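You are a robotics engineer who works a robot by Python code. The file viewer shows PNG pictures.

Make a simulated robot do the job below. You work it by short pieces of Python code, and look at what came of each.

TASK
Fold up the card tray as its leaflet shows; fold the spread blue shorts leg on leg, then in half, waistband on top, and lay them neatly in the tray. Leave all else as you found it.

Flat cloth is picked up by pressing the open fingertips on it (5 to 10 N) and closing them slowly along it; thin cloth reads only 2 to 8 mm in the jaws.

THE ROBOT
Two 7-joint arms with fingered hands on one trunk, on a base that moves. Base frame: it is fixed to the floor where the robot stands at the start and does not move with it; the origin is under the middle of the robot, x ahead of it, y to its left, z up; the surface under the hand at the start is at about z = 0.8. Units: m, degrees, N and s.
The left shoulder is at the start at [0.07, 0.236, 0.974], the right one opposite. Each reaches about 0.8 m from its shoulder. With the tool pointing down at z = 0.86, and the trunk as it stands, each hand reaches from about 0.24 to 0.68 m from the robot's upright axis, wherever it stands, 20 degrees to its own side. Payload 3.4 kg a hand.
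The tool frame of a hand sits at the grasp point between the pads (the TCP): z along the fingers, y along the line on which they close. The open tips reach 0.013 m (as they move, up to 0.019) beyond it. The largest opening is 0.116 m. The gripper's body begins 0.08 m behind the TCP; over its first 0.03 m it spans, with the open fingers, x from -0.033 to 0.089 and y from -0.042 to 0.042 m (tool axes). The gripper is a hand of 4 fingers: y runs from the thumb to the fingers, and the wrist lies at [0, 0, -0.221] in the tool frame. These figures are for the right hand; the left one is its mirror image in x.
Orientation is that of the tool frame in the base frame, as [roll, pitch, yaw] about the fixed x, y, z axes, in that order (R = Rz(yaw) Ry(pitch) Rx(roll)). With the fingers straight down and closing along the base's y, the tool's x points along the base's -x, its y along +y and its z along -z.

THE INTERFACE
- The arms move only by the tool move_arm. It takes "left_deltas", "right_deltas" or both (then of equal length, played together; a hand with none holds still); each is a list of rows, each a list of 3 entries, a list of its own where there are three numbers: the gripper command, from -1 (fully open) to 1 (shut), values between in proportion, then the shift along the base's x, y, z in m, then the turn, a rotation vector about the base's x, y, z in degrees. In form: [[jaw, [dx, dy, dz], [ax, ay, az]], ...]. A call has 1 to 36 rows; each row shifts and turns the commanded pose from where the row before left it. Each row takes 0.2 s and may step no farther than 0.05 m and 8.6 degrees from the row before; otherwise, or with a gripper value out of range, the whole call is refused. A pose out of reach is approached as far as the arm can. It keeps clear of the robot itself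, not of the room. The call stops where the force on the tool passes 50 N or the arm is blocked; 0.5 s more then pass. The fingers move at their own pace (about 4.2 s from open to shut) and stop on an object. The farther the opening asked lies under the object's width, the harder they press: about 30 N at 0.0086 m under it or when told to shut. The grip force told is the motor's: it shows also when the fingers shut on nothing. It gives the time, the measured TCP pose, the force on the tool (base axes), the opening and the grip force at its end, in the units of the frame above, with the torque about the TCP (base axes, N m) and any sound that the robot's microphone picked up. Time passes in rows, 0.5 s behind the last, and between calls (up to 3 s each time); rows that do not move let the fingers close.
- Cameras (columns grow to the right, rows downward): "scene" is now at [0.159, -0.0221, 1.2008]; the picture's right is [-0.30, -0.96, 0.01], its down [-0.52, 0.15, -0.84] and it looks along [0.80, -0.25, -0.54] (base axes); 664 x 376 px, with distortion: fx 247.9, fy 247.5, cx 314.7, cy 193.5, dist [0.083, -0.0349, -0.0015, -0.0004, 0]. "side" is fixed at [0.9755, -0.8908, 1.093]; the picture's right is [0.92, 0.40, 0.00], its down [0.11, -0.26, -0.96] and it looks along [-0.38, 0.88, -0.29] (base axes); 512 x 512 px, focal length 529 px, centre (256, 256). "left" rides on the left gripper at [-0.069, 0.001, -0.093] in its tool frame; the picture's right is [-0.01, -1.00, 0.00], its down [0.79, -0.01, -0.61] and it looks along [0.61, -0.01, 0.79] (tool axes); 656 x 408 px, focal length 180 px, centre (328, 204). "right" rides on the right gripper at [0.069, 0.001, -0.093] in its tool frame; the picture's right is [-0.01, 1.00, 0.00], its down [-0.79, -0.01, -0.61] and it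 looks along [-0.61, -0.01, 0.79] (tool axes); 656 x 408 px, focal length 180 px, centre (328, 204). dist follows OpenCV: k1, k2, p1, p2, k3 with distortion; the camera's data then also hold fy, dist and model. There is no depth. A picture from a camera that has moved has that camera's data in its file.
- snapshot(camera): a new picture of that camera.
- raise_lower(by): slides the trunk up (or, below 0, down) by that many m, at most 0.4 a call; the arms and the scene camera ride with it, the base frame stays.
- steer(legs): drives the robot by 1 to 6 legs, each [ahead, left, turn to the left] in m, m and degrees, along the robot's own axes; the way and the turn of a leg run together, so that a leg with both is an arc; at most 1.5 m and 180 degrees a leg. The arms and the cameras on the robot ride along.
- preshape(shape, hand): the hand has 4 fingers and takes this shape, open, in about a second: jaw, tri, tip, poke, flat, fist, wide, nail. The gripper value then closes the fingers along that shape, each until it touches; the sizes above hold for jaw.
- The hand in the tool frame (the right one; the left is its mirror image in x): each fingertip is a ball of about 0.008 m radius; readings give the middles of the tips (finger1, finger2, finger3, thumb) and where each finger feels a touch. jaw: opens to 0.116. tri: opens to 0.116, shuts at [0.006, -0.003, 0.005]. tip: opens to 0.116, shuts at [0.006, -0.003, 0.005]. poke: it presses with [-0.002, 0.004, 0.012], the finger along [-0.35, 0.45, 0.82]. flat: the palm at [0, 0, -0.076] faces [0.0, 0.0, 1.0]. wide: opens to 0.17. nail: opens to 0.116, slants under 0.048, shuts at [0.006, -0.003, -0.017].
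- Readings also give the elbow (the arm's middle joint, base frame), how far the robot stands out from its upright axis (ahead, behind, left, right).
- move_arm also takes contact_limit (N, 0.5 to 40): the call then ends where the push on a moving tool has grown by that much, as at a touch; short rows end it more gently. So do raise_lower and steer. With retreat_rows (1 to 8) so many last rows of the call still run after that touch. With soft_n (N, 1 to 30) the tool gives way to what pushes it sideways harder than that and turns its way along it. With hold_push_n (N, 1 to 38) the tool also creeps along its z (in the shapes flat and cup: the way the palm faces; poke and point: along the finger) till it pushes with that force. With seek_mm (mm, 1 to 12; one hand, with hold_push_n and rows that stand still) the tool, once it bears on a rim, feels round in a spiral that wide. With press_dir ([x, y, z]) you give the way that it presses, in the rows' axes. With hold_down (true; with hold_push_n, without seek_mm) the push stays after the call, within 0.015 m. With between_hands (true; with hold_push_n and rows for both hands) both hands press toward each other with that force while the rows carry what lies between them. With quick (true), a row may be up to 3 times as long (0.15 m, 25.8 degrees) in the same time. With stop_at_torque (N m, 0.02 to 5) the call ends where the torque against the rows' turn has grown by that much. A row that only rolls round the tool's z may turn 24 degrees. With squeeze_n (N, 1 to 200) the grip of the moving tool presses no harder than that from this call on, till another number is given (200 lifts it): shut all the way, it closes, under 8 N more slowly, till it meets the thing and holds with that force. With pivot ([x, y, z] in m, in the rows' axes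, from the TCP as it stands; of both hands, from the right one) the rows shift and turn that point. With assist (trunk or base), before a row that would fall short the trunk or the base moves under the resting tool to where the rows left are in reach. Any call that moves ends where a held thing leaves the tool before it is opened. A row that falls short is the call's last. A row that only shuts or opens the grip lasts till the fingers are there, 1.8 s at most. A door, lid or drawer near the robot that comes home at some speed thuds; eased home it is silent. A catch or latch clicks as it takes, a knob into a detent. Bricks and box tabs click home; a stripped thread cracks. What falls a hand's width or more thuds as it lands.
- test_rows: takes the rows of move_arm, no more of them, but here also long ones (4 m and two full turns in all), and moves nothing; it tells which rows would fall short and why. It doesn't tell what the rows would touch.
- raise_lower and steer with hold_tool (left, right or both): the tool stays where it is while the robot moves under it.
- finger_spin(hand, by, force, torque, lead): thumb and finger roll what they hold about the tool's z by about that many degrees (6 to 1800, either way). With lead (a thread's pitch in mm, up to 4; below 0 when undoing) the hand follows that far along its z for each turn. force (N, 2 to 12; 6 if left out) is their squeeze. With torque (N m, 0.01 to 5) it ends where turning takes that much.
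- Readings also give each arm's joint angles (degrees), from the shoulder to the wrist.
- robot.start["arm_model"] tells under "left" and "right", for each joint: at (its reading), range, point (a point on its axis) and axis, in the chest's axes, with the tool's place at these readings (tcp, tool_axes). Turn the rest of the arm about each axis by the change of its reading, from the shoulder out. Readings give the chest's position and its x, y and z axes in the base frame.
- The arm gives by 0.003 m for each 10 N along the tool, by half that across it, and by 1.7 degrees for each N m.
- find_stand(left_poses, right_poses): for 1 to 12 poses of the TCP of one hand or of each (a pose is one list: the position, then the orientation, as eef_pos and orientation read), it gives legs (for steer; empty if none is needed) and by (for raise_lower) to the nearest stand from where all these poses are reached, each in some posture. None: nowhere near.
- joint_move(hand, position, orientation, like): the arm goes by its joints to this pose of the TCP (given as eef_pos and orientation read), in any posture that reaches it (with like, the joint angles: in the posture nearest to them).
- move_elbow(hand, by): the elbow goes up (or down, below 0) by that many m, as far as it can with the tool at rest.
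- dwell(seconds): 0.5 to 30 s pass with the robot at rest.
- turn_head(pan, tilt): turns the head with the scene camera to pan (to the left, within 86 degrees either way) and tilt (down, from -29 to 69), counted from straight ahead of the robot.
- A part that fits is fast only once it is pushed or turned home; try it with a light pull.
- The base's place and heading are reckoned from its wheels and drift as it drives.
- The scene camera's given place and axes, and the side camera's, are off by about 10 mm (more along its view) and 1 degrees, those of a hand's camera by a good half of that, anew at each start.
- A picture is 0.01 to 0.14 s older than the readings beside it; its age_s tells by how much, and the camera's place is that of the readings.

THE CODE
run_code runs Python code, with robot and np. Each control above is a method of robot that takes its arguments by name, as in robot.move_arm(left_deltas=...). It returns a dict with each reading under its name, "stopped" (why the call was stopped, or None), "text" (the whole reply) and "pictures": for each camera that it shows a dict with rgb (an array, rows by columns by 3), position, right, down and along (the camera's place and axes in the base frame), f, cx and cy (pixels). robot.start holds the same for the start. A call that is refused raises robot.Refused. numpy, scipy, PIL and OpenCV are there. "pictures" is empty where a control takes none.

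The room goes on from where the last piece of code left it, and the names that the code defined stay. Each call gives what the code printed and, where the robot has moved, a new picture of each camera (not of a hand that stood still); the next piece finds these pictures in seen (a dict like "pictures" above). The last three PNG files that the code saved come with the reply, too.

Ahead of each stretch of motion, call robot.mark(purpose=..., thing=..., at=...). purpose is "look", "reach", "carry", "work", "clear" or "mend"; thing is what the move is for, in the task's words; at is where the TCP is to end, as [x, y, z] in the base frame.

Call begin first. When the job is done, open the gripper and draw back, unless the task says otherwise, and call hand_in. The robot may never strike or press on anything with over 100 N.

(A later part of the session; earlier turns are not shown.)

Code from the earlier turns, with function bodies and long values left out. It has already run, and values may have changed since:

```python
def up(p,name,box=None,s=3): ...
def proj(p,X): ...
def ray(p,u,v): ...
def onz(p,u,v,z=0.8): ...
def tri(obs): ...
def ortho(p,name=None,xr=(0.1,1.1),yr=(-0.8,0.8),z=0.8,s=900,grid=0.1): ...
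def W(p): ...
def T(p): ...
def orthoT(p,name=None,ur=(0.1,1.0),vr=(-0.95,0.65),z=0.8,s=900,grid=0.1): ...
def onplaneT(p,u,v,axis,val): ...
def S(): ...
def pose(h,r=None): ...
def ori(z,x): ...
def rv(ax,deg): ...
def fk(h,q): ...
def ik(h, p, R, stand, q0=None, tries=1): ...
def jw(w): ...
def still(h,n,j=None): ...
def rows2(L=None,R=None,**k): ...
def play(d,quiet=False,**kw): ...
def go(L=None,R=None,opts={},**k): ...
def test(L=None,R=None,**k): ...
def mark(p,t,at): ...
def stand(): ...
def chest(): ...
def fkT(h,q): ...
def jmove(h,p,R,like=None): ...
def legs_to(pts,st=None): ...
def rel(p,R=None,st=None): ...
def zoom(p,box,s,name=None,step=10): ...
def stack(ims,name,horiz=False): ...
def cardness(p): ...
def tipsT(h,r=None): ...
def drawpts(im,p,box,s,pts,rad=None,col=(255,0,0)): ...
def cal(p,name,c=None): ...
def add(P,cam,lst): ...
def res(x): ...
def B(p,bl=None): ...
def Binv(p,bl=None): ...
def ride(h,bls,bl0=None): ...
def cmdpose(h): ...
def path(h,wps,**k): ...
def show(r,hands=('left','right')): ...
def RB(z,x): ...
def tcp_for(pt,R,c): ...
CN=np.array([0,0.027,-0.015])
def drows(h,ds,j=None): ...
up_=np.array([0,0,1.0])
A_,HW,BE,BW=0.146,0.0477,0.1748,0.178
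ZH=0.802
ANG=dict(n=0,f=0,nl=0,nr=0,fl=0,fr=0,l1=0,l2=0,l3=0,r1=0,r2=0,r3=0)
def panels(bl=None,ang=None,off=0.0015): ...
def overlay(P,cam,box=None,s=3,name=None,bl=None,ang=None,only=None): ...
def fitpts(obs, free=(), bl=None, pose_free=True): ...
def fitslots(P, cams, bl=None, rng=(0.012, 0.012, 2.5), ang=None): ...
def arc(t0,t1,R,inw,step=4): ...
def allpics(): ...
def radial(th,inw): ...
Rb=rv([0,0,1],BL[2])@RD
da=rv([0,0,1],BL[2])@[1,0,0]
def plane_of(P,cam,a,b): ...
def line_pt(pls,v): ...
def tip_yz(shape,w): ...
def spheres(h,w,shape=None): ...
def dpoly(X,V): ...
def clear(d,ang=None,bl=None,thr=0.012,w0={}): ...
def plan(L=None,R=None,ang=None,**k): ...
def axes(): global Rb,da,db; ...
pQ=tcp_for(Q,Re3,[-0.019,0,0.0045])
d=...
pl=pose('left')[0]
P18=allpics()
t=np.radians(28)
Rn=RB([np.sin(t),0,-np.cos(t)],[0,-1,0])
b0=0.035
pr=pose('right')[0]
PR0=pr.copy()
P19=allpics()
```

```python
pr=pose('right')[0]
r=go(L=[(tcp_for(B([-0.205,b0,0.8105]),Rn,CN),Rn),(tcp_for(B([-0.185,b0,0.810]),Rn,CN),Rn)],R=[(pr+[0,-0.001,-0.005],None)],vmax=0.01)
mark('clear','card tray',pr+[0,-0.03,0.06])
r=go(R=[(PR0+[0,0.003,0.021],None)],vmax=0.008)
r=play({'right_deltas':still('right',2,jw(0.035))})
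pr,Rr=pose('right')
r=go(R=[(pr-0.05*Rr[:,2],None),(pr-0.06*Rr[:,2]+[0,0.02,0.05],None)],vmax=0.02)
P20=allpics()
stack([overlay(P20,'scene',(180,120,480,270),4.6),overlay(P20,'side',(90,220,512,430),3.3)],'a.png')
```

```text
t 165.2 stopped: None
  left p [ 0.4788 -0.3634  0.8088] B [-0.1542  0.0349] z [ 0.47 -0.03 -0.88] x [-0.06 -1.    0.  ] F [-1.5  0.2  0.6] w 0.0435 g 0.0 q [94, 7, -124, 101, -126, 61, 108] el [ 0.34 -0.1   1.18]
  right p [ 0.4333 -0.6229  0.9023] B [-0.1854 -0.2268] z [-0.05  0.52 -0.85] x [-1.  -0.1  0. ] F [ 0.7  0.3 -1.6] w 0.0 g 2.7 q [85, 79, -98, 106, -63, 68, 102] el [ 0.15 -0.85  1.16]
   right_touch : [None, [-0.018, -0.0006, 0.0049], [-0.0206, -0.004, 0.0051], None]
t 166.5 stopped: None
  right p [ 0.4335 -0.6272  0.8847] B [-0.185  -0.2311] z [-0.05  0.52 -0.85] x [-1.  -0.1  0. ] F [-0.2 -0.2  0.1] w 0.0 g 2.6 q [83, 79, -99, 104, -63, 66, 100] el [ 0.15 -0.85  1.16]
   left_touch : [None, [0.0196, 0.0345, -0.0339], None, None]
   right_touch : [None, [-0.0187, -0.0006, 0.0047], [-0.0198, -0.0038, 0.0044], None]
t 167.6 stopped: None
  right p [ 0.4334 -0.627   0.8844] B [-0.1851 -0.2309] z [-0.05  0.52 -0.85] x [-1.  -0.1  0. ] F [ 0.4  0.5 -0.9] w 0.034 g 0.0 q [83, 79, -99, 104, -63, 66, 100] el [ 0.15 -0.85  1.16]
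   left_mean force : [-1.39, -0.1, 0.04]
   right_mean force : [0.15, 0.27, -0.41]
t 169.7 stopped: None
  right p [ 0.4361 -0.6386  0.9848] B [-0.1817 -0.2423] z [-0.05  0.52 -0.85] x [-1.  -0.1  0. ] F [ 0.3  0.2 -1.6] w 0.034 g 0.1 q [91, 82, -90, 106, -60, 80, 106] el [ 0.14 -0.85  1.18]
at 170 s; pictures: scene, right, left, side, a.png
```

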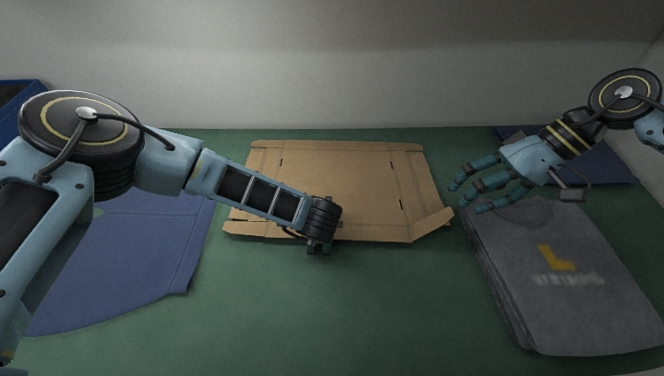

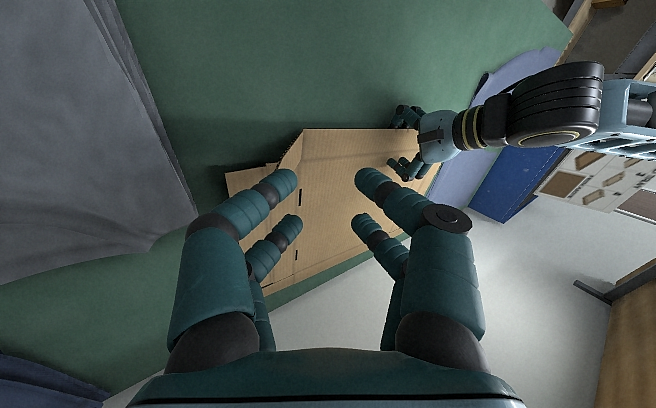

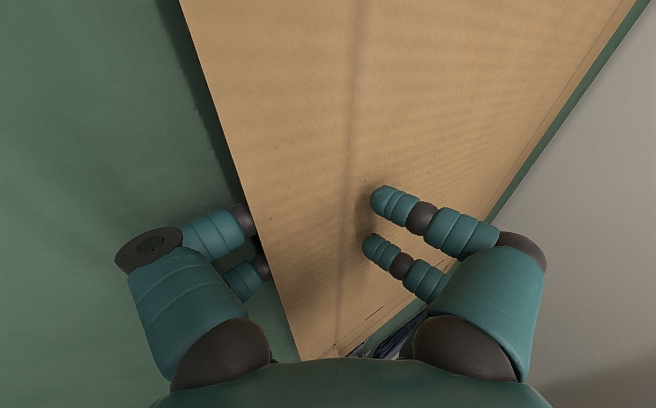

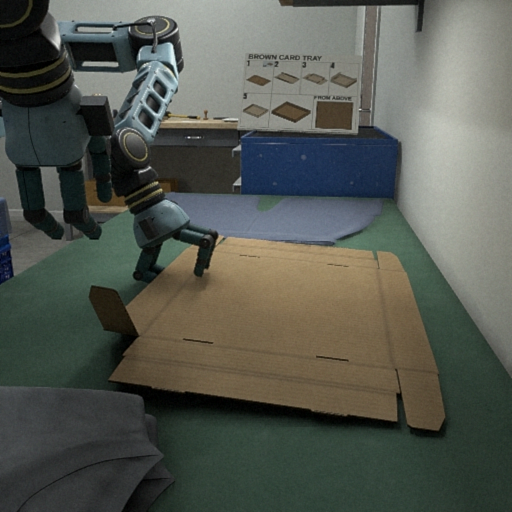

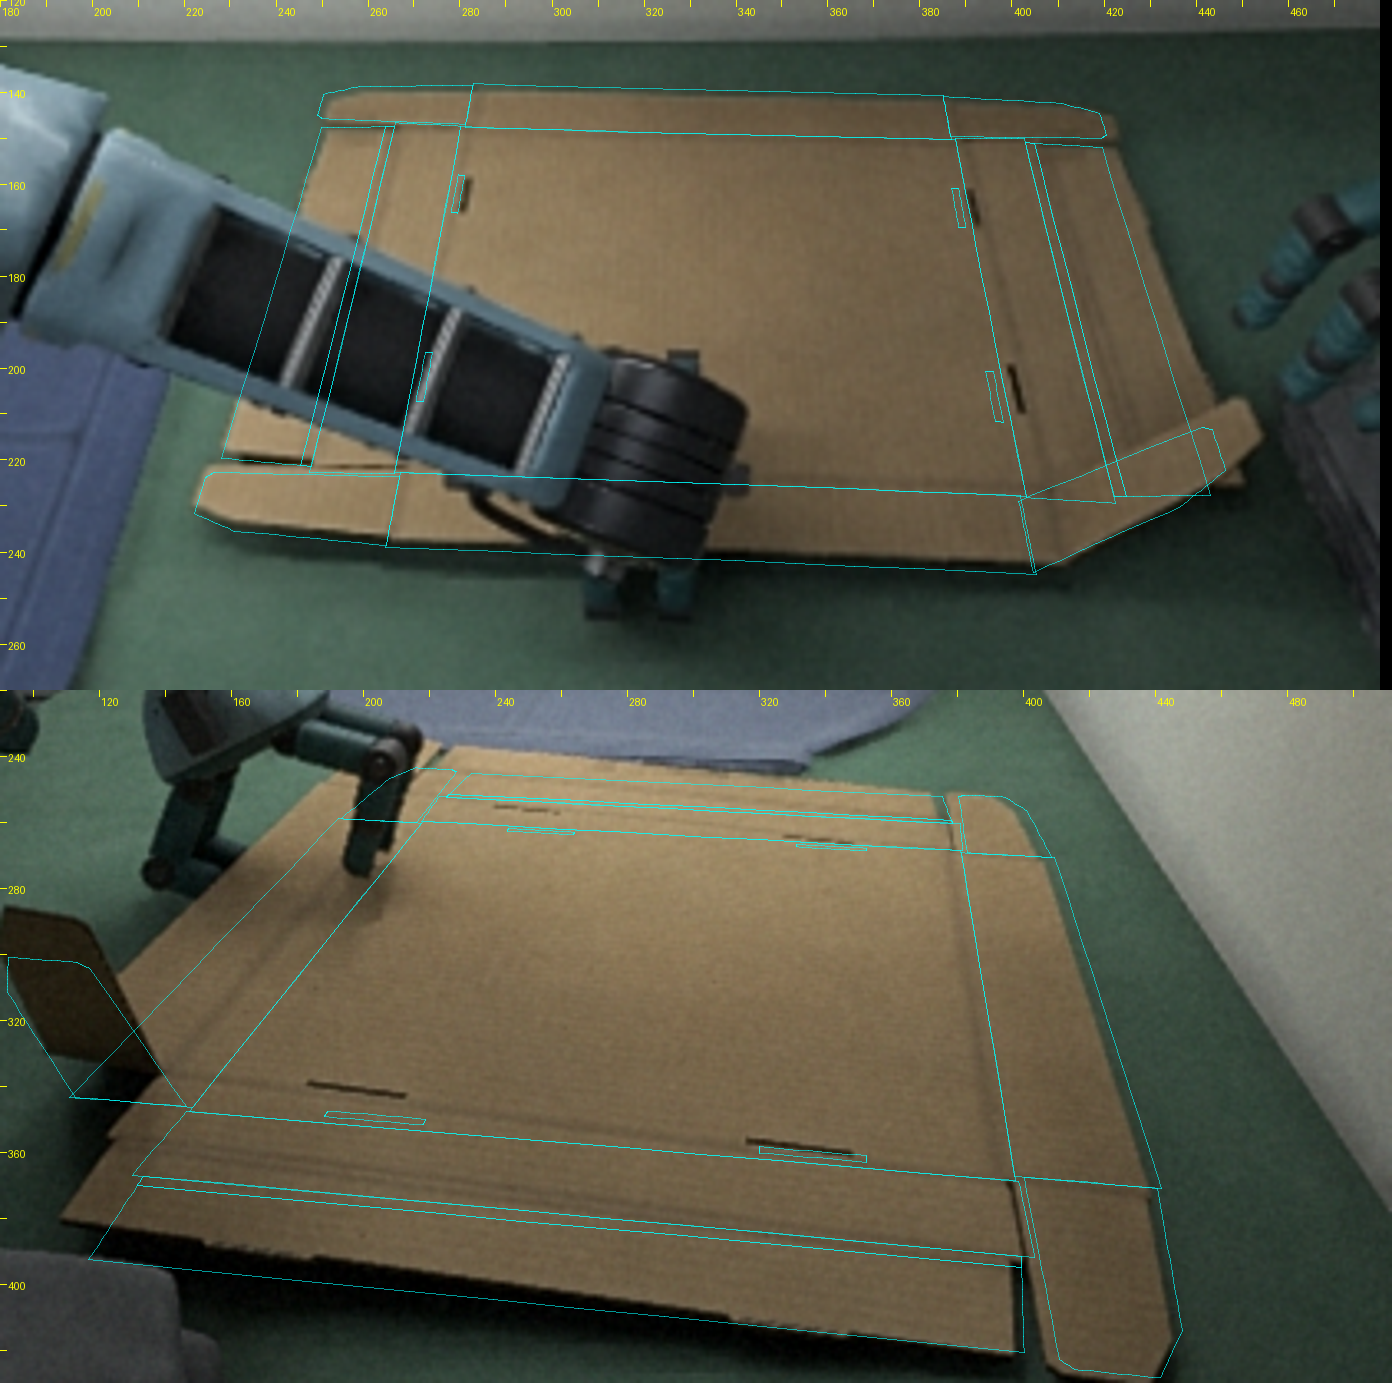

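```python
BL=np.array([0.625,-0.410,-2.9]);axes();b0=float(Binv(pose('left')[0])[1]);print(b0)
pH=B([-0.06,b0-0.078,0.84])
mark('work','card tray',pH-[0,0,0.026])
d=plan(R=[(B([-0.08,-0.13,0.96]),RB([0,.15,-1],[-.5,-.85,0]),-1),(pH+[0,-0.01,0.04],Rb),(pH,Rb)],blend=1)
r=play(d)
r=go(R=[(pH-[0,0,0.0295],Rb)],vmax=0.004,opts=dict(contact_limit=27));show(r)
P21=allpics()
```

```text
0.03927966477901864
16 rows: ['every row is in reach']
t 173.9 stopped: None
  right p [ 0.5631 -0.4452  0.8401] B [-0.06   -0.0383] z [-0.01  0.   -1.  ] x [-0.05 -1.    0.  ] F [ 1.  -0.9  0.4] w 0.1159 g 0.0 q [86, 20, -103, 70, -90, 75, 53] el [ 0.34 -0.65  1.15]
t 176.2 stopped: None
  right p [ 0.5639 -0.4454  0.817 ] B [-0.0592 -0.0385] z [-0.01  0.   -1.  ] x [-0.05 -1.   -0.  ] F [-0.2 -0.4 16.7] w 0.1156 g 0.1 q [83, 19, -103, 67, -90, 73, 52] el [ 0.34 -0.65  1.13]
   left_touch : [[-0.0189, 0.0273, -0.0095], [0.0181, 0.0277, -0.0118], None, None]
   right_touch : [[0.0195, 0.067, 0.0097], [-0.0187, 0.0682, 0.0107], [-0.0195, -0.0659, 0.0117], [0.019, -0.0667, 0.0113]]
t 176.2 stopped: None
  left p [ 0.4786 -0.3627  0.8081] B [-0.1486  0.0399] z [ 0.47 -0.03 -0.88] x [-0.06 -1.    0.  ] F [-0.3 -0.1 -2.5] w 0.0435 g 0.0 q [94, 7, -124, 101, -127, 61, 108] el [ 0.34 -0.1   1.18]
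  right p [ 0.5639 -0.4454  0.817 ] B [-0.0592 -0.0385] z [-0.01  0.   -1.  ] x [-0.05 -1.   -0.  ] F [-0.2 -0.4 16.7] w 0.1156 g 0.1 q [83, 19, -103, 67, -90, 73, 52] el [ 0.34 -0.65  1.13]
   left_touch : [[-0.0189, 0.0273, -0.0095], [0.0181, 0.0277, -0.0118], None, None]
   right_touch : [[0.0195, 0.067, 0.0097], [-0.0187, 0.0682, 0.0107], [-0.0195, -0.0659, 0.0117], [0.019, -0.0667, 0.0113]]
at 176 s; pictures: scene, right, side
```

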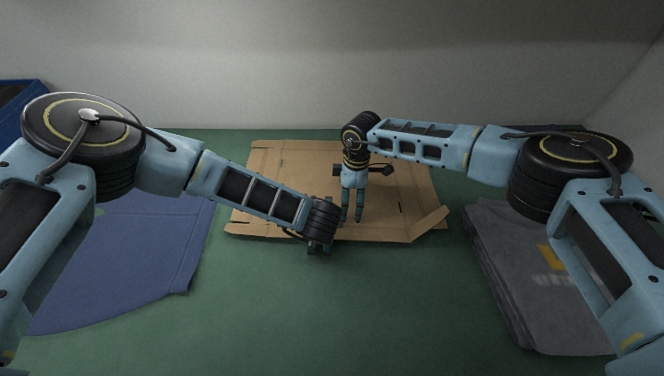

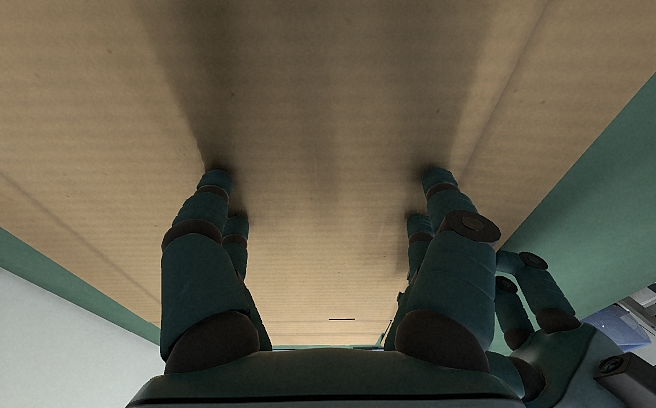

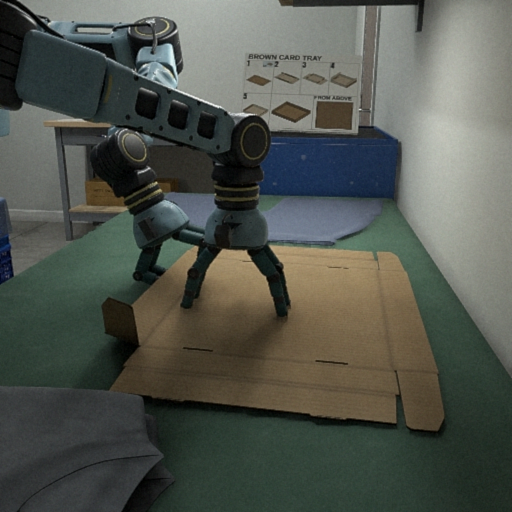

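```python
b1=fitslots(P21,['scene','side','right','left'],rng=(0.005,0.005,1))
stack([overlay(P21,'left',(150,0,550,380),2,bl=b1,ang=dict(n=22)),overlay(P21,'side',(90,230,330,420),4,bl=b1,ang=dict(n=22))],'a.png',True)
print(Binv(tipsT('left'),b1),Binv(tipsT('right'),b1))
```

```text
slots fit [ 0.6243 -0.408  -5.186 ] -16.3
[[-0.1815  0.0503  0.808 ]
 [-0.18    0.0127  0.8081]
 [-0.1321  0.0133  0.8347]
 [-0.1334  0.0517  0.8342]] [[-0.123  -0.0643  0.8138]
 [-0.1253 -0.0264  0.8136]
 [ 0.0083 -0.0212  0.8124]
 [ 0.0094 -0.0584  0.8118]]
at 176 s; pictures: a.png
```

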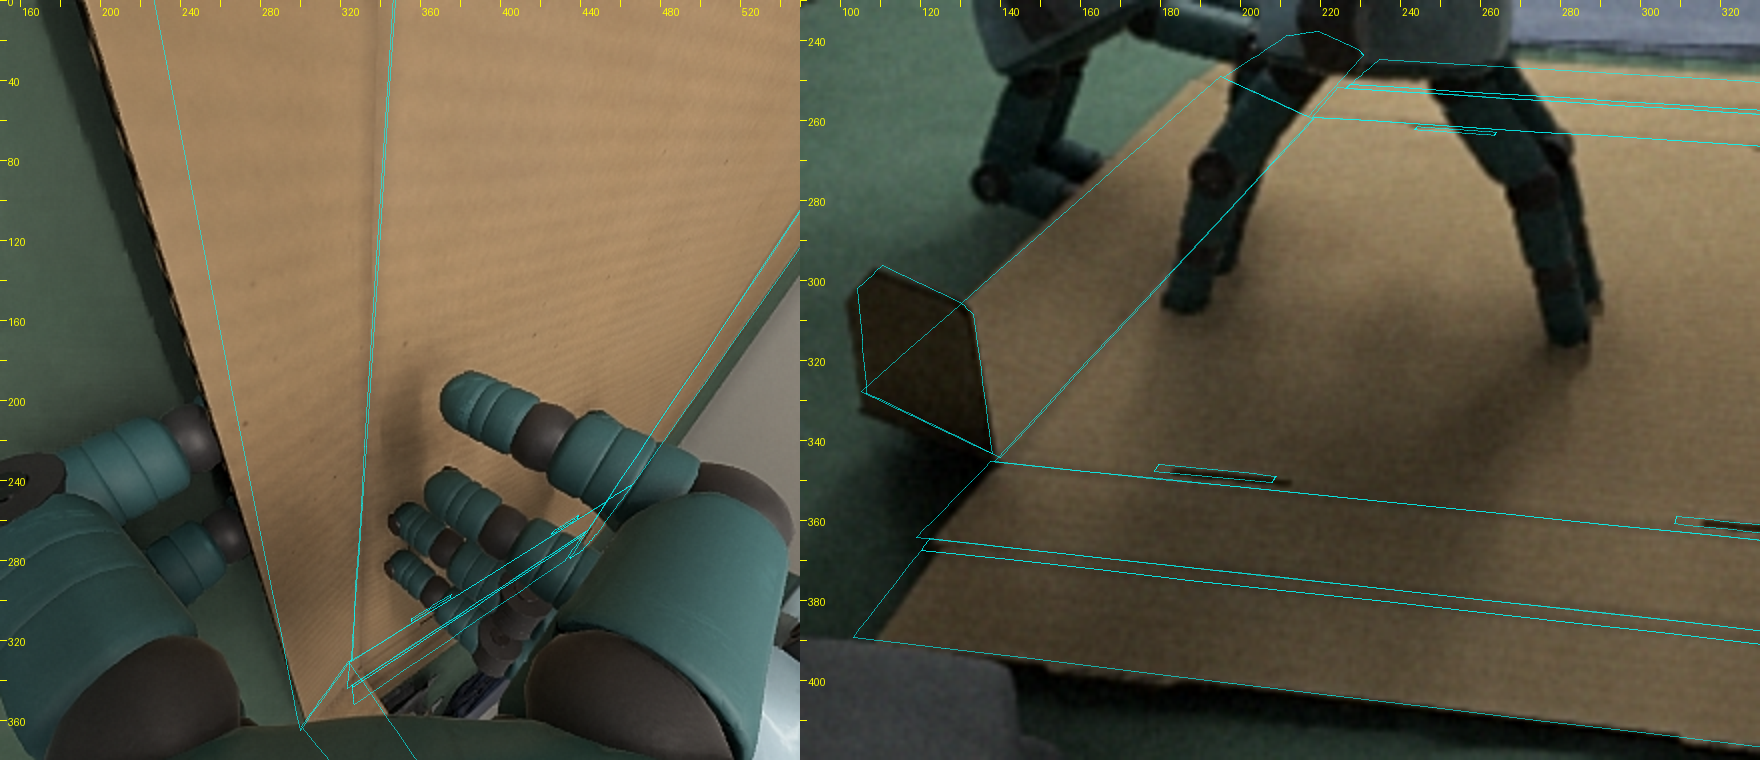

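```python
def wallpt(sa,th,r,n,b):
    t=np.radians(th);return B([sa*(A_+r*np.cos(t)+n*np.sin(t)),b,ZH+r*np.sin(t)-n*np.cos(t)])
r=play({'right_deltas':drows('right',[-up_*0.0015]*2)})
t=np.radians(28);Rn=RB([np.sin(t),0,-np.cos(t)],[0,-1,0])
mark('work','card tray',tcp_for(wallpt(-1,95,0.038,0.009,b0),Rn,CN))
r=go(L=[(tcp_for(wallpt(-1,a,0.038,0.009,b0),Rn,CN),Rn) for a in(26,35,45,55)],vmax=0.004);show(r)
print(Binv(tipsT('left'))[:2])
P22=allpics()
overlay(P22,'side',(90,230,460,430),3.8,'a.png',ang=dict(n=50))
```

```text
t 177.2 stopped: None
  right p [ 0.5636 -0.4452  0.8153] B [-0.0596 -0.0383] z [-0.01  0.   -1.  ] x [-0.05 -1.   -0.  ] F [-1.2 -1.2 21.2] w 0.1153 g 0.0 q [83, 19, -103, 67, -91, 72, 52] el [ 0.34 -0.65  1.13]
   left_touch : [[-0.0194, 0.026, -0.0118], [0.0185, 0.026, -0.0145], None, None]
   right_touch : [[0.0189, 0.0672, 0.0099], [-0.0188, 0.0675, 0.0102], [-0.0198, -0.0671, 0.0101], [0.0186, -0.0675, 0.0094]]
t 179.5 stopped: None
  left p [ 0.4822 -0.3626  0.8232] B [-0.145   0.0401] z [ 0.48 -0.03 -0.88] x [-0.06 -1.   -0.  ] F [ -2.9   2.6 -15.9] w 0.0439 g 0.1 q [96, 7, -123, 101, -125, 62, 107] el [ 0.34 -0.1   1.18]
   left_touch : [[-0.0191, 0.0239, -0.016], [0.0189, 0.0228, -0.0163], None, None]
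   right_touch : [[0.0189, 0.0659, 0.0103], [-0.0195, 0.0663, 0.0098], [-0.0184, -0.0672, 0.0098], [0.0195, -0.0662, 0.011]]
t 179.5 stopped: None
  left p [ 0.4822 -0.3626  0.8232] B [-0.145   0.0401] z [ 0.48 -0.03 -0.88] x [-0.06 -1.   -0.  ] F [ -2.9   2.6 -15.9] w 0.0439 g 0.1 q [96, 7, -123, 101, -125, 62, 107] el [ 0.34 -0.1   1.18]
  right p [ 0.5637 -0.4447  0.8168] B [-0.0595 -0.0378] z [-0.    0.01 -1.  ] x [-0.05 -1.   -0.01] F [-1.2 -1.6 23.7] w 0.1159 g 0.1 q [83, 19, -103, 67, -90, 72, 52] el [ 0.34 -0.65  1.13]
   left_touch : [[-0.0191, 0.0239, -0.016], [0.0189, 0.0228, -0.0163], None, None]
   right_touch : [[0.0189, 0.0659, 0.0103], [-0.0195, 0.0663, 0.0098], [-0.0184, -0.0672, 0.0098], [0.0195, -0.0662, 0.011]]
[[-0.1764  0.0592  0.8222]
 [-0.1764  0.0219  0.8218]]
at 180 s; pictures: scene, left, side, a.png
```

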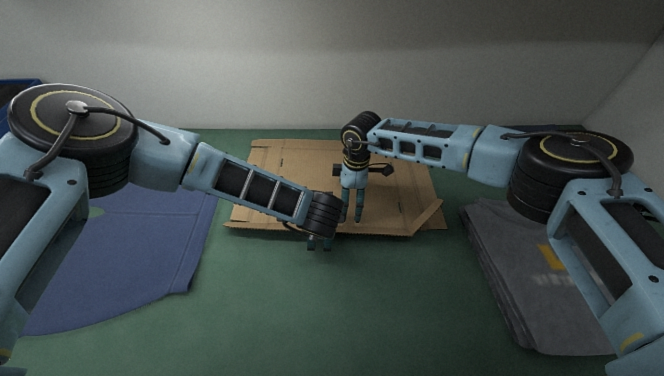

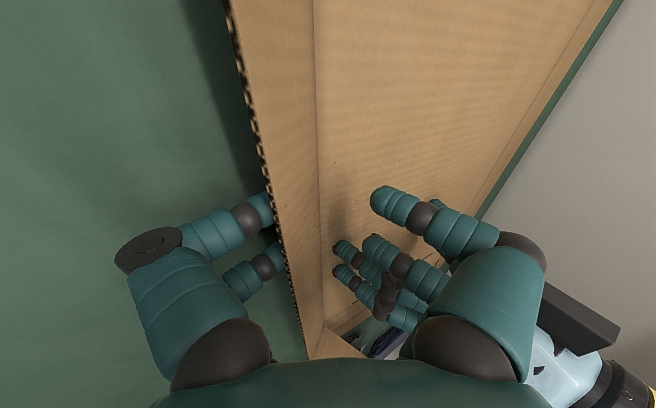

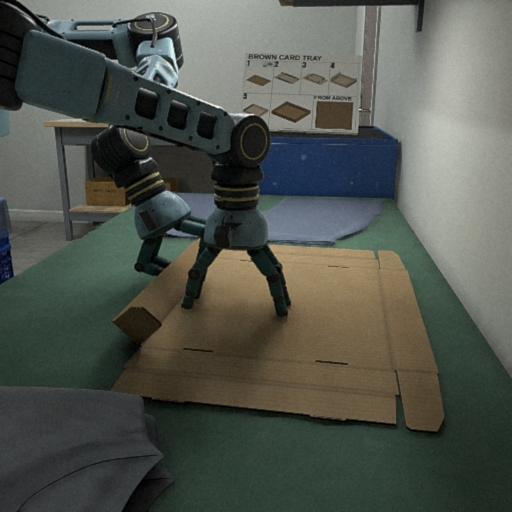

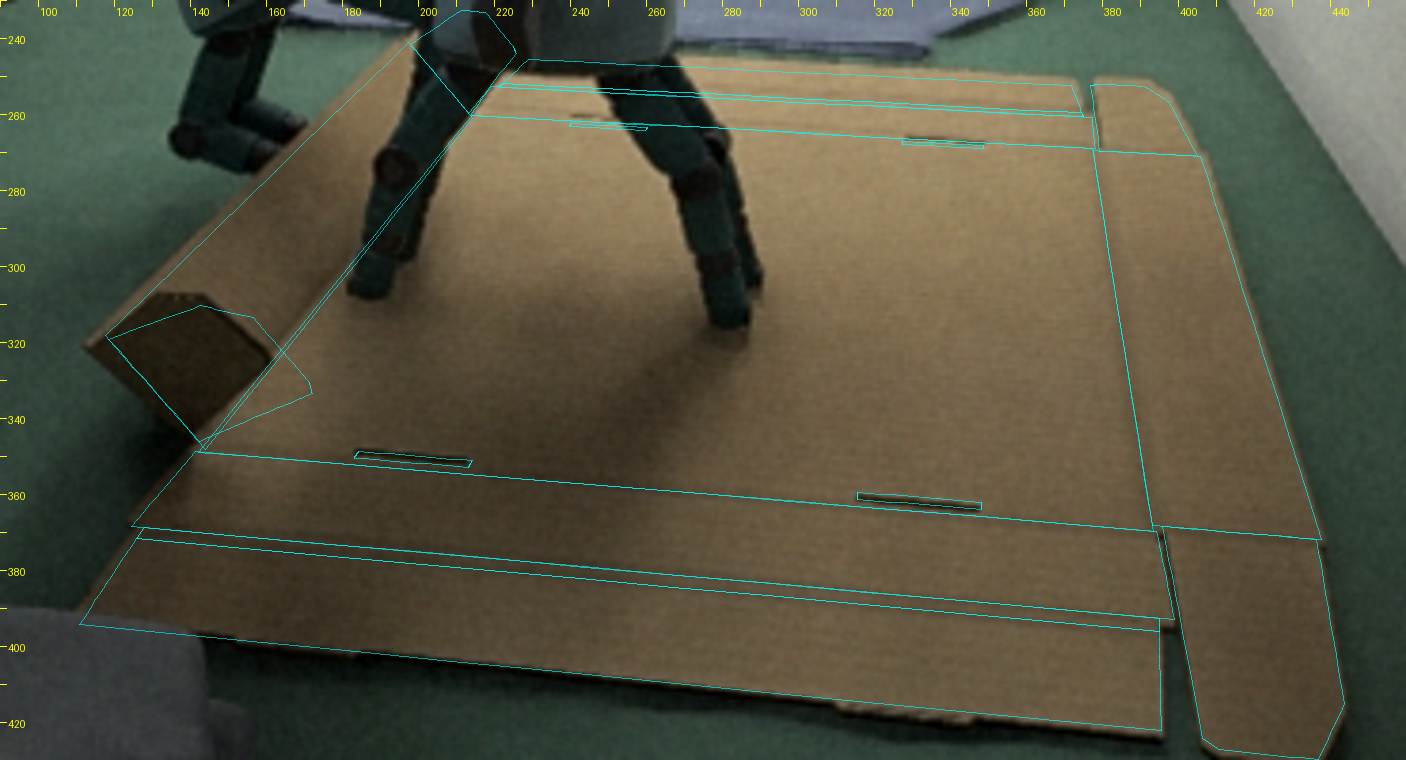

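```python
r=go(L=[(tcp_for(wallpt(-1,a,0.0365,0.009,b0),Rn,CN),Rn) for a in(62,72,82,92,99)],vmax=0.004);show(r)
print(Binv(tipsT('left'))[:2])
P23=allpics()
overlay(P23,'side',(90,230,460,430),3.8,'a.png',ang=dict(n=88))
```

```text
t 182.2 stopped: None
  left p [ 0.5058 -0.3649  0.8354] B [-0.1213  0.039 ] z [ 0.46 -0.02 -0.89] x [-0.05 -1.   -0.01] F [-9.1  1.1 -7. ] w 0.0428 g 0.0 q [97, 7, -122, 97, -119, 60, 101] el [ 0.34 -0.1   1.19]
   left_touch : [[-0.018, 0.0199, -0.0134], [0.0192, 0.0218, -0.0128], None, None]
   right_touch : [[0.0193, 0.0626, 0.0121], [-0.0181, 0.0628, 0.0116], [-0.0188, -0.0658, 0.0111], [0.0191, -0.065, 0.0108]]
t 182.2 stopped: None
  left p [ 0.5058 -0.3649  0.8354] B [-0.1213  0.039 ] z [ 0.46 -0.02 -0.89] x [-0.05 -1.   -0.01] F [-9.1  1.1 -7. ] w 0.0428 g 0.0 q [97, 7, -122, 97, -119, 60, 101] el [ 0.34 -0.1   1.19]
  right p [ 0.5662 -0.4455  0.8149] B [-0.0569 -0.0384] z [-0.  0. -1.] x [-0.06 -1.   -0.  ] F [ 8.4 -1.7 18.1] w 0.1159 g 0.1 q [83, 19, -103, 66, -91, 72, 52] el [ 0.34 -0.64  1.13]
   left_touch : [[-0.018, 0.0199, -0.0134], [0.0192, 0.0218, -0.0128], None, None]
   right_touch : [[0.0193, 0.0626, 0.0121], [-0.0181, 0.0628, 0.0116], [-0.0188, -0.0658, 0.0111], [0.0191, -0.065, 0.0108]]
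[[-0.1529  0.0584  0.8369]
 [-0.1519  0.02    0.8366]]
at 182 s; pictures: scene, left, side, a.png
```

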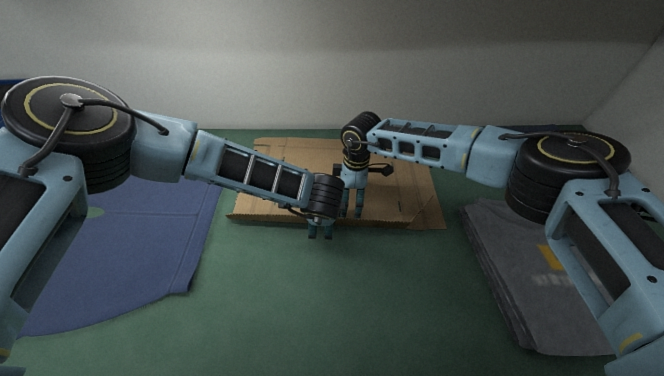

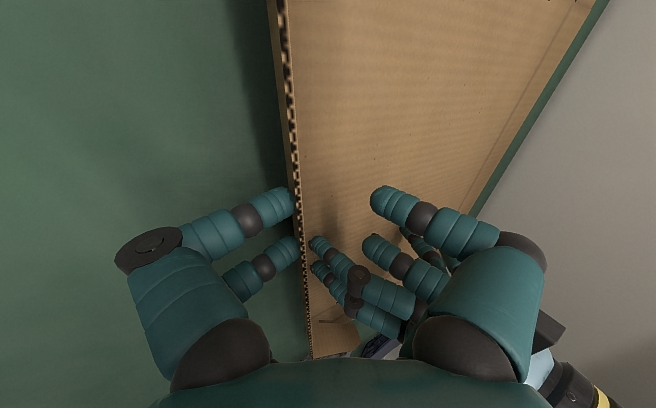

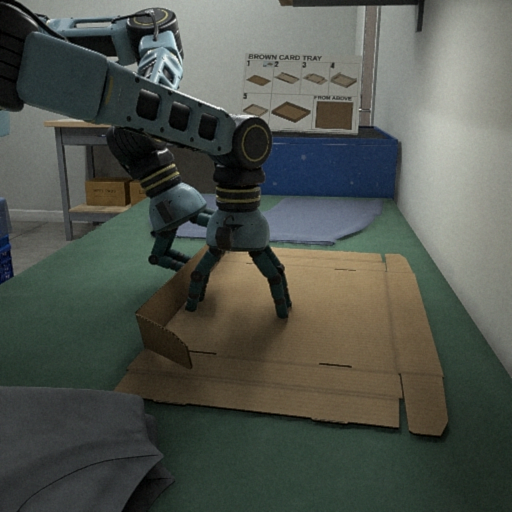

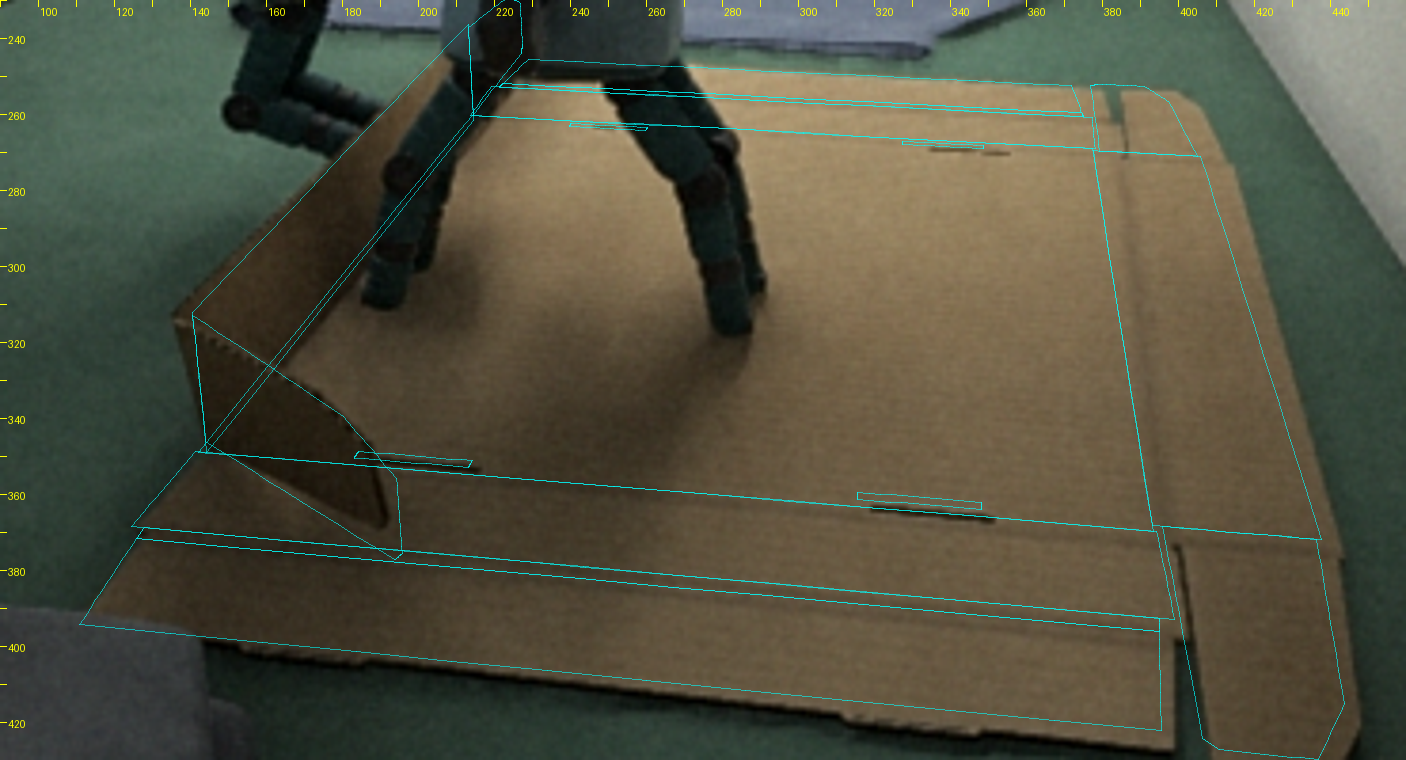

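```python
r=go(L=[(tcp_for(wallpt(-1,a,0.0365,0.009,b0),Rn,CN)+0.003*da,Rn) for a in(85,70,55,42,32)],vmax=0.007);show(r)
P24=allpics()
BL=fitslots(P24,['scene','side','right'],bl=[0.63,-0.412,-3.6],rng=(0.005,0.005,1));axes()
stack([overlay(P24,'left',(150,0,550,380),2,ang=dict(n=48)),overlay(P24,'side',(90,230,330,420),4,ang=dict(n=48))],'a.png',True)
```

```text
t 185.4 stopped: None
  left p [ 0.4787 -0.3633  0.813 ] B [-0.1485  0.0392] z [ 0.46 -0.03 -0.89] x [-0.05 -1.    0.  ] F [-1.2  0.1  0.9] w 0.0435 g 0.0 q [94, 7, -123, 100, -125, 61, 107] el [ 0.34 -0.1   1.18]
   right_touch : [[0.0187, 0.0696, 0.0105], [-0.0192, 0.0667, 0.0091], [-0.0191, -0.0674, 0.0103], [0.0191, -0.0664, 0.0117]]
t 185.4 stopped: None
  left p [ 0.4787 -0.3633  0.813 ] B [-0.1485  0.0392] z [ 0.46 -0.03 -0.89] x [-0.05 -1.    0.  ] F [-1.2  0.1  0.9] w 0.0435 g 0.0 q [94, 7, -123, 100, -125, 61, 107] el [ 0.34 -0.1   1.18]
  right p [ 0.5645 -0.4457  0.8138] B [-0.0586 -0.0387] z [ 0.01  0.   -1.  ] x [-0.06 -1.   -0.  ] F [ 1.7 -1.5 16.3] w 0.1159 g 0.1 q [83, 19, -104, 67, -91, 72, 53] el [ 0.33 -0.65  1.13]
   right_touch : [[0.0187, 0.0696, 0.0105], [-0.0192, 0.0667, 0.0091], [-0.0191, -0.0674, 0.0103], [0.0191, -0.0664, 0.0117]]
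slots fit [ 0.6324 -0.4161 -4.6157] -21.8
at 185 s; pictures: scene, left, side, a.png
```

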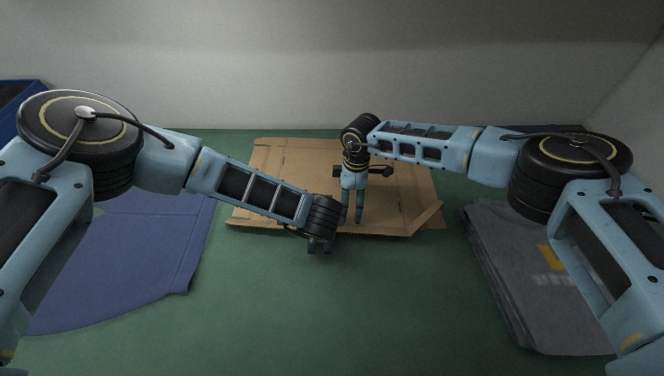

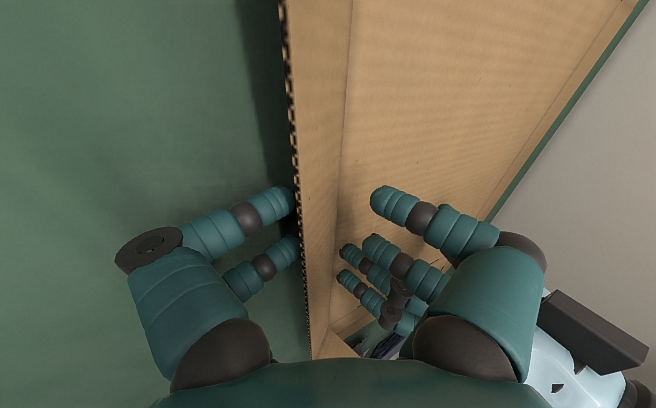

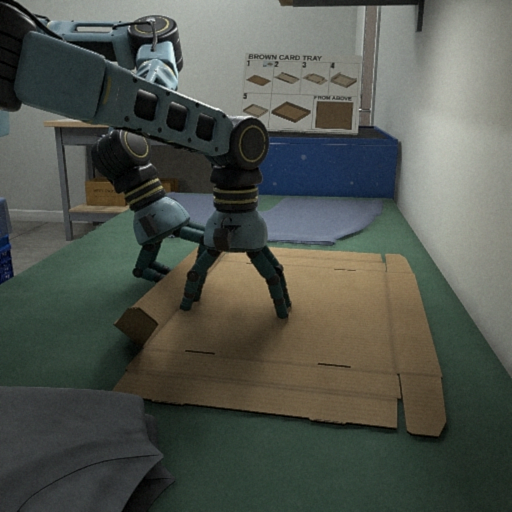

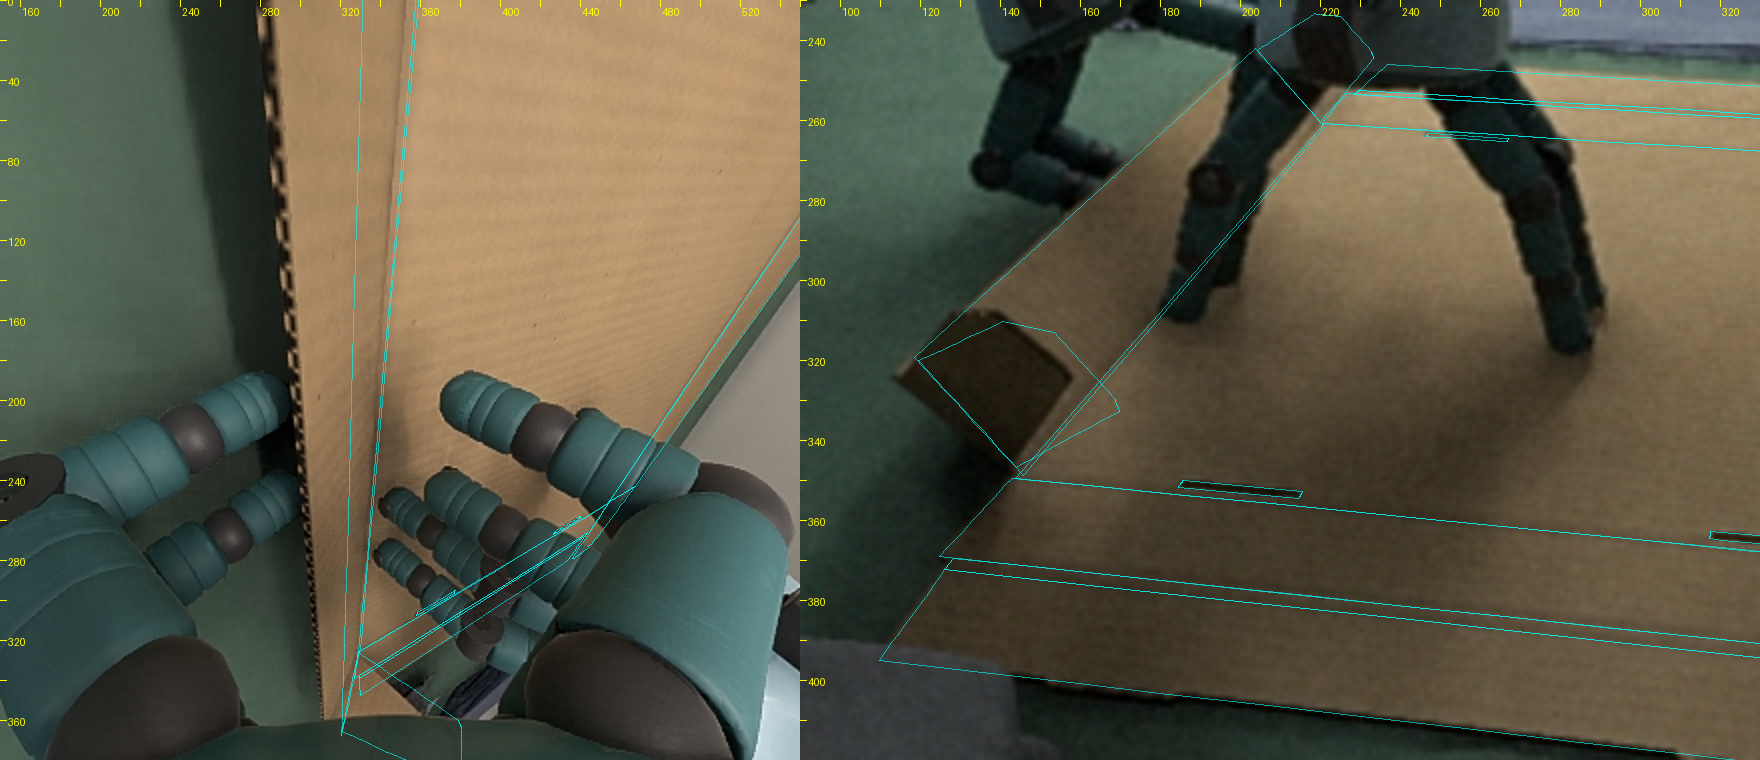

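```python
ANG['n']=40
_,g=fitpts([(P24,'left','n',(2,3,None),286.5,0),(P24,'left','n',(2,3,None),311,340),(P24,'side','nr',5,113,324.3),(P24,'side','nr',2,157.5,324.5)],free=['n','nr'],pose_free=False);ANG.update(g)
b23=fitslots(P23,['scene','side','right'],bl=BL,rng=(0.003,0.003,.6))
ANG['n']=80
fitpts([(P23,'left','n',(2,3,None),286.5,0),(P23,'left','n',(2,3,None),311,340),(P23,'side','nr',5,135.5,314),(P23,'side','nr',2,191,368)],free=['n','nr'],pose_free=False,bl=b23)
ANG.update(g)
```

```text
fit [ 0.6324 -0.4161 -4.6157] {'n': 36.2, 'nr': 49.1} res [ 3.6  0.7  2.   0.8 -4.2 -3.4]
slots fit [ 0.6322 -0.4155 -4.4117] -20.6
fit [ 0.6322 -0.4155 -4.4117] {'n': 77.8, 'nr': 48.8} res [ 1.   1.   0.7 -0.4 -1.2 -2.3]
at 185 s; pictures: none, as the robot has not moved
```

```python
b0=0.035
t=np.radians(27);Rn=RB([np.sin(t),0,-np.cos(t)],[0,-1,0])
pP=tcp_for(wallpt(-1,44,0.036,0,b0),Rn,[0,0,-0.018])
mark('reach','card tray',pP)
d=plan(L=[(pP,Rn)],vmax=0.008);r=play(d)
d={'left_deltas':still('left',3,1.0)};r=play(d,squeeze_n=14);print(r['left_fingertips'])
pr=pose('right')[0]
r=go(R=[(pr+[0,-0.005,0.03],None),(pr+[-0.03,-0.06,0.13],None)],vmax=0.03);show(r)
```

```text
2 rows: ['every row is in reach']
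  near ('left', 'n') min 7.4 mm at row 1 of 2, end 11.7
  near ('left', 'table') min 4.0 mm at row 2 of 2, end 4.0
t 186.4 stopped: None
  left p [ 0.4721 -0.3684  0.8113] B [-0.1637  0.0346] z [ 0.45 -0.04 -0.89] x [-0.08 -1.    0.  ] F [-0.8  0.   0.9] w 0.0435 g 0.1 q [94, 6, -123, 101, -125, 61, 106] el [ 0.34 -0.1   1.18]
   right_touch : [[0.0185, 0.0678, 0.0094], [-0.0189, 0.0668, 0.0106], [-0.0187, -0.067, 0.0104], [0.0192, -0.0663, 0.0099]]
t 188.9 stopped: None
  left p [ 0.4734 -0.3684  0.8116] B [-0.1624  0.0348] z [ 0.46 -0.04 -0.89] x [-0.08 -1.    0.  ] F [1.3 0.  1.8] w 0.0003 g 13.6 q [94, 6, -123, 101, -125, 61, 106] el [ 0.34 -0.1   1.18]
   left_mean force : [-0.94, -0.2, 0.75]
   left_touch : [[-0.0193, 0.006, -0.0204], [0.0184, 0.0062, -0.0206], [0.0179, 0.0003, -0.0143], [-0.019, -0.0005, -0.0102]]
   right_mean force : [0.9, -1.22, 16.87]
   right_touch : [[0.0191, 0.0653, 0.0096], [-0.0187, 0.0659, 0.0099], [-0.0191, -0.0669, 0.0108], [0.0192, -0.0664, 0.0106]]
[[-0.0188, 0.0107, -0.0176], [0.0189, 0.0109, -0.0191], [0.0193, -0.0038, -0.0201], [-0.0187, -0.0048, -0.0183]]
t 191.5 stopped: None
  right p [ 0.5332 -0.5067  0.9421] B [-0.0916 -0.0983] z [ 0. -0. -1.] x [-0.05 -1.    0.  ] F [ 0.6 -0.3  0.1] w 0.1153 g 0.1 q [97, 38, -100, 90, -85, 84, 55] el [ 0.3  -0.73  1.2 ]
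   left_touch : [[-0.019, 0.0063, -0.0202], [0.0183, 0.0062, -0.021], [0.0182, -0.0002, -0.0135], [-0.019, 0.0005, -0.0111]]
t 191.5 stopped: None
  left p [ 0.4732 -0.3686  0.8117] B [-0.1625  0.0346] z [ 0.46 -0.04 -0.89] x [-0.08 -1.    0.  ] F [-0.3  1.5  3.8] w 0.0 g 14.0 q [94, 7, -123, 101, -125, 61, 107] el [ 0.34 -0.1   1.18]
  right p [ 0.5332 -0.5067  0.9421] B [-0.0916 -0.0983] z [ 0. -0. -1.] x [-0.05 -1.    0.  ] F [ 0.6 -0.3  0.1] w 0.1153 g 0.1 q [97, 38, -100, 90, -85, 84, 55] el [ 0.3  -0.73  1.2 ]
   left_touch : [[-0.019, 0.0063, -0.0202], [0.0183, 0.0062, -0.021], [0.0182, -0.0002, -0.0135], [-0.019, 0.0005, -0.0111]]
at 191 s; pictures: scene, right, left, side
```

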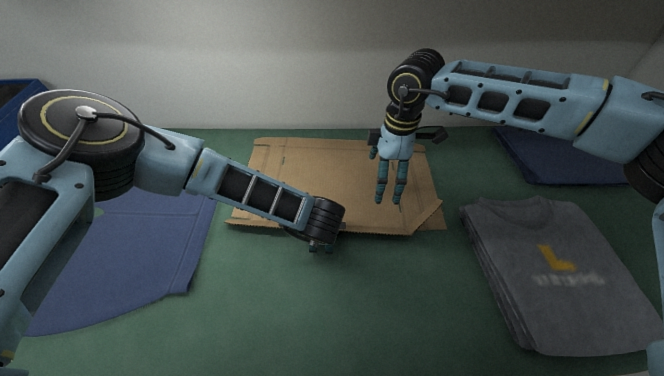

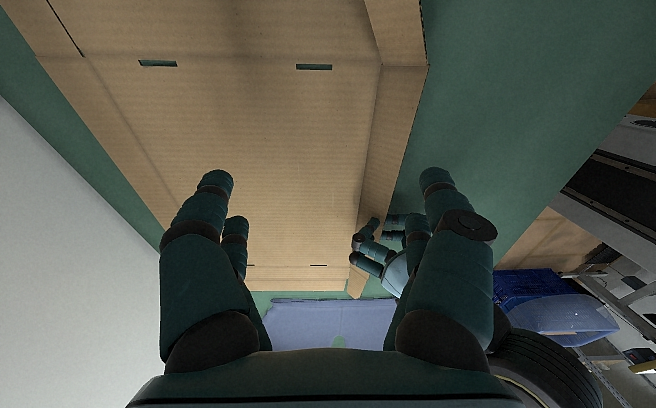

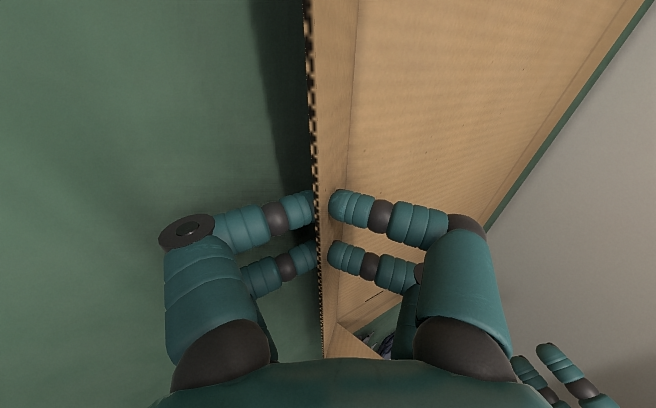

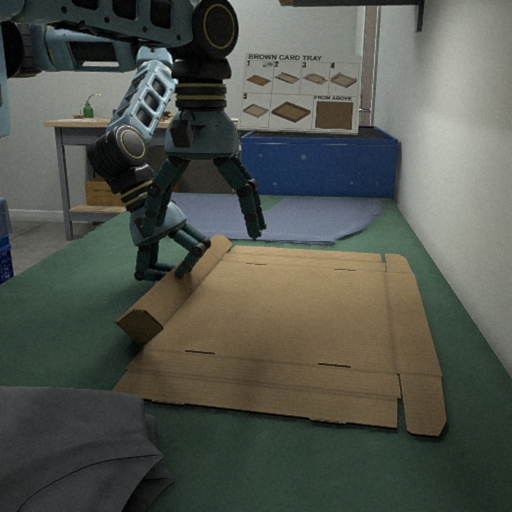

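```python
P25=allpics();BL=fitslots(P25,['scene','side','right'],rng=(0.003,0.003,.6))
w_=ride('left',[[0.60,-0.407,-1.5],[0.54,-0.405,0],[0.478,-0.405,0]]);w_=[(p+[0,0,0.002],R) for p,R in w_]
mark('carry','card tray',w_[-1][0]-[0.24,0,0])
test(L=w_)
r=go(L=w_,vmax=0.015,wmax=1.5)
P26=allpics();BL=fitslots(P26,['scene','side','right'],bl=[0.478,-0.405,0],rng=(0.008,0.008,2));axes()
stack([overlay(P26,'scene',(160,140,520,340),3.8),overlay(P26,'side',(0,220,400,430),3.4)],'a.png')
```

```text
slots fit [ 0.632  -0.4155 -4.4816] -30.2
7 rows: every row is in reach
left fingertips at the last pose, as now bent (base frame): [[0.386, -0.249, 0.825], [0.397, -0.285, 0.826], [0.409, -0.282, 0.835], [0.4, -0.245, 0.832]]
t 195.1 stopped: None
  left p [ 0.3146 -0.37    0.8144] B [-0.32    0.0205] z [ 0.45 -0.   -0.89] x [-0.01 -1.    0.  ] F [-0.1  0.   0.9] w 0.0 g 13.6 q [91, -2, -123, 123, -130, 81, 136] el [ 0.34 -0.14  1.16]
   left_touch : [[-0.0185, 0.0059, -0.0197], [0.0194, 0.0062, -0.0208], [0.0195, -0.0005, -0.0139], [-0.0175, -0.0006, -0.0133]]
slots fit [ 0.4771 -0.4027  0.2947] -32.6
at 195 s; pictures: scene, left, side, a.png
```

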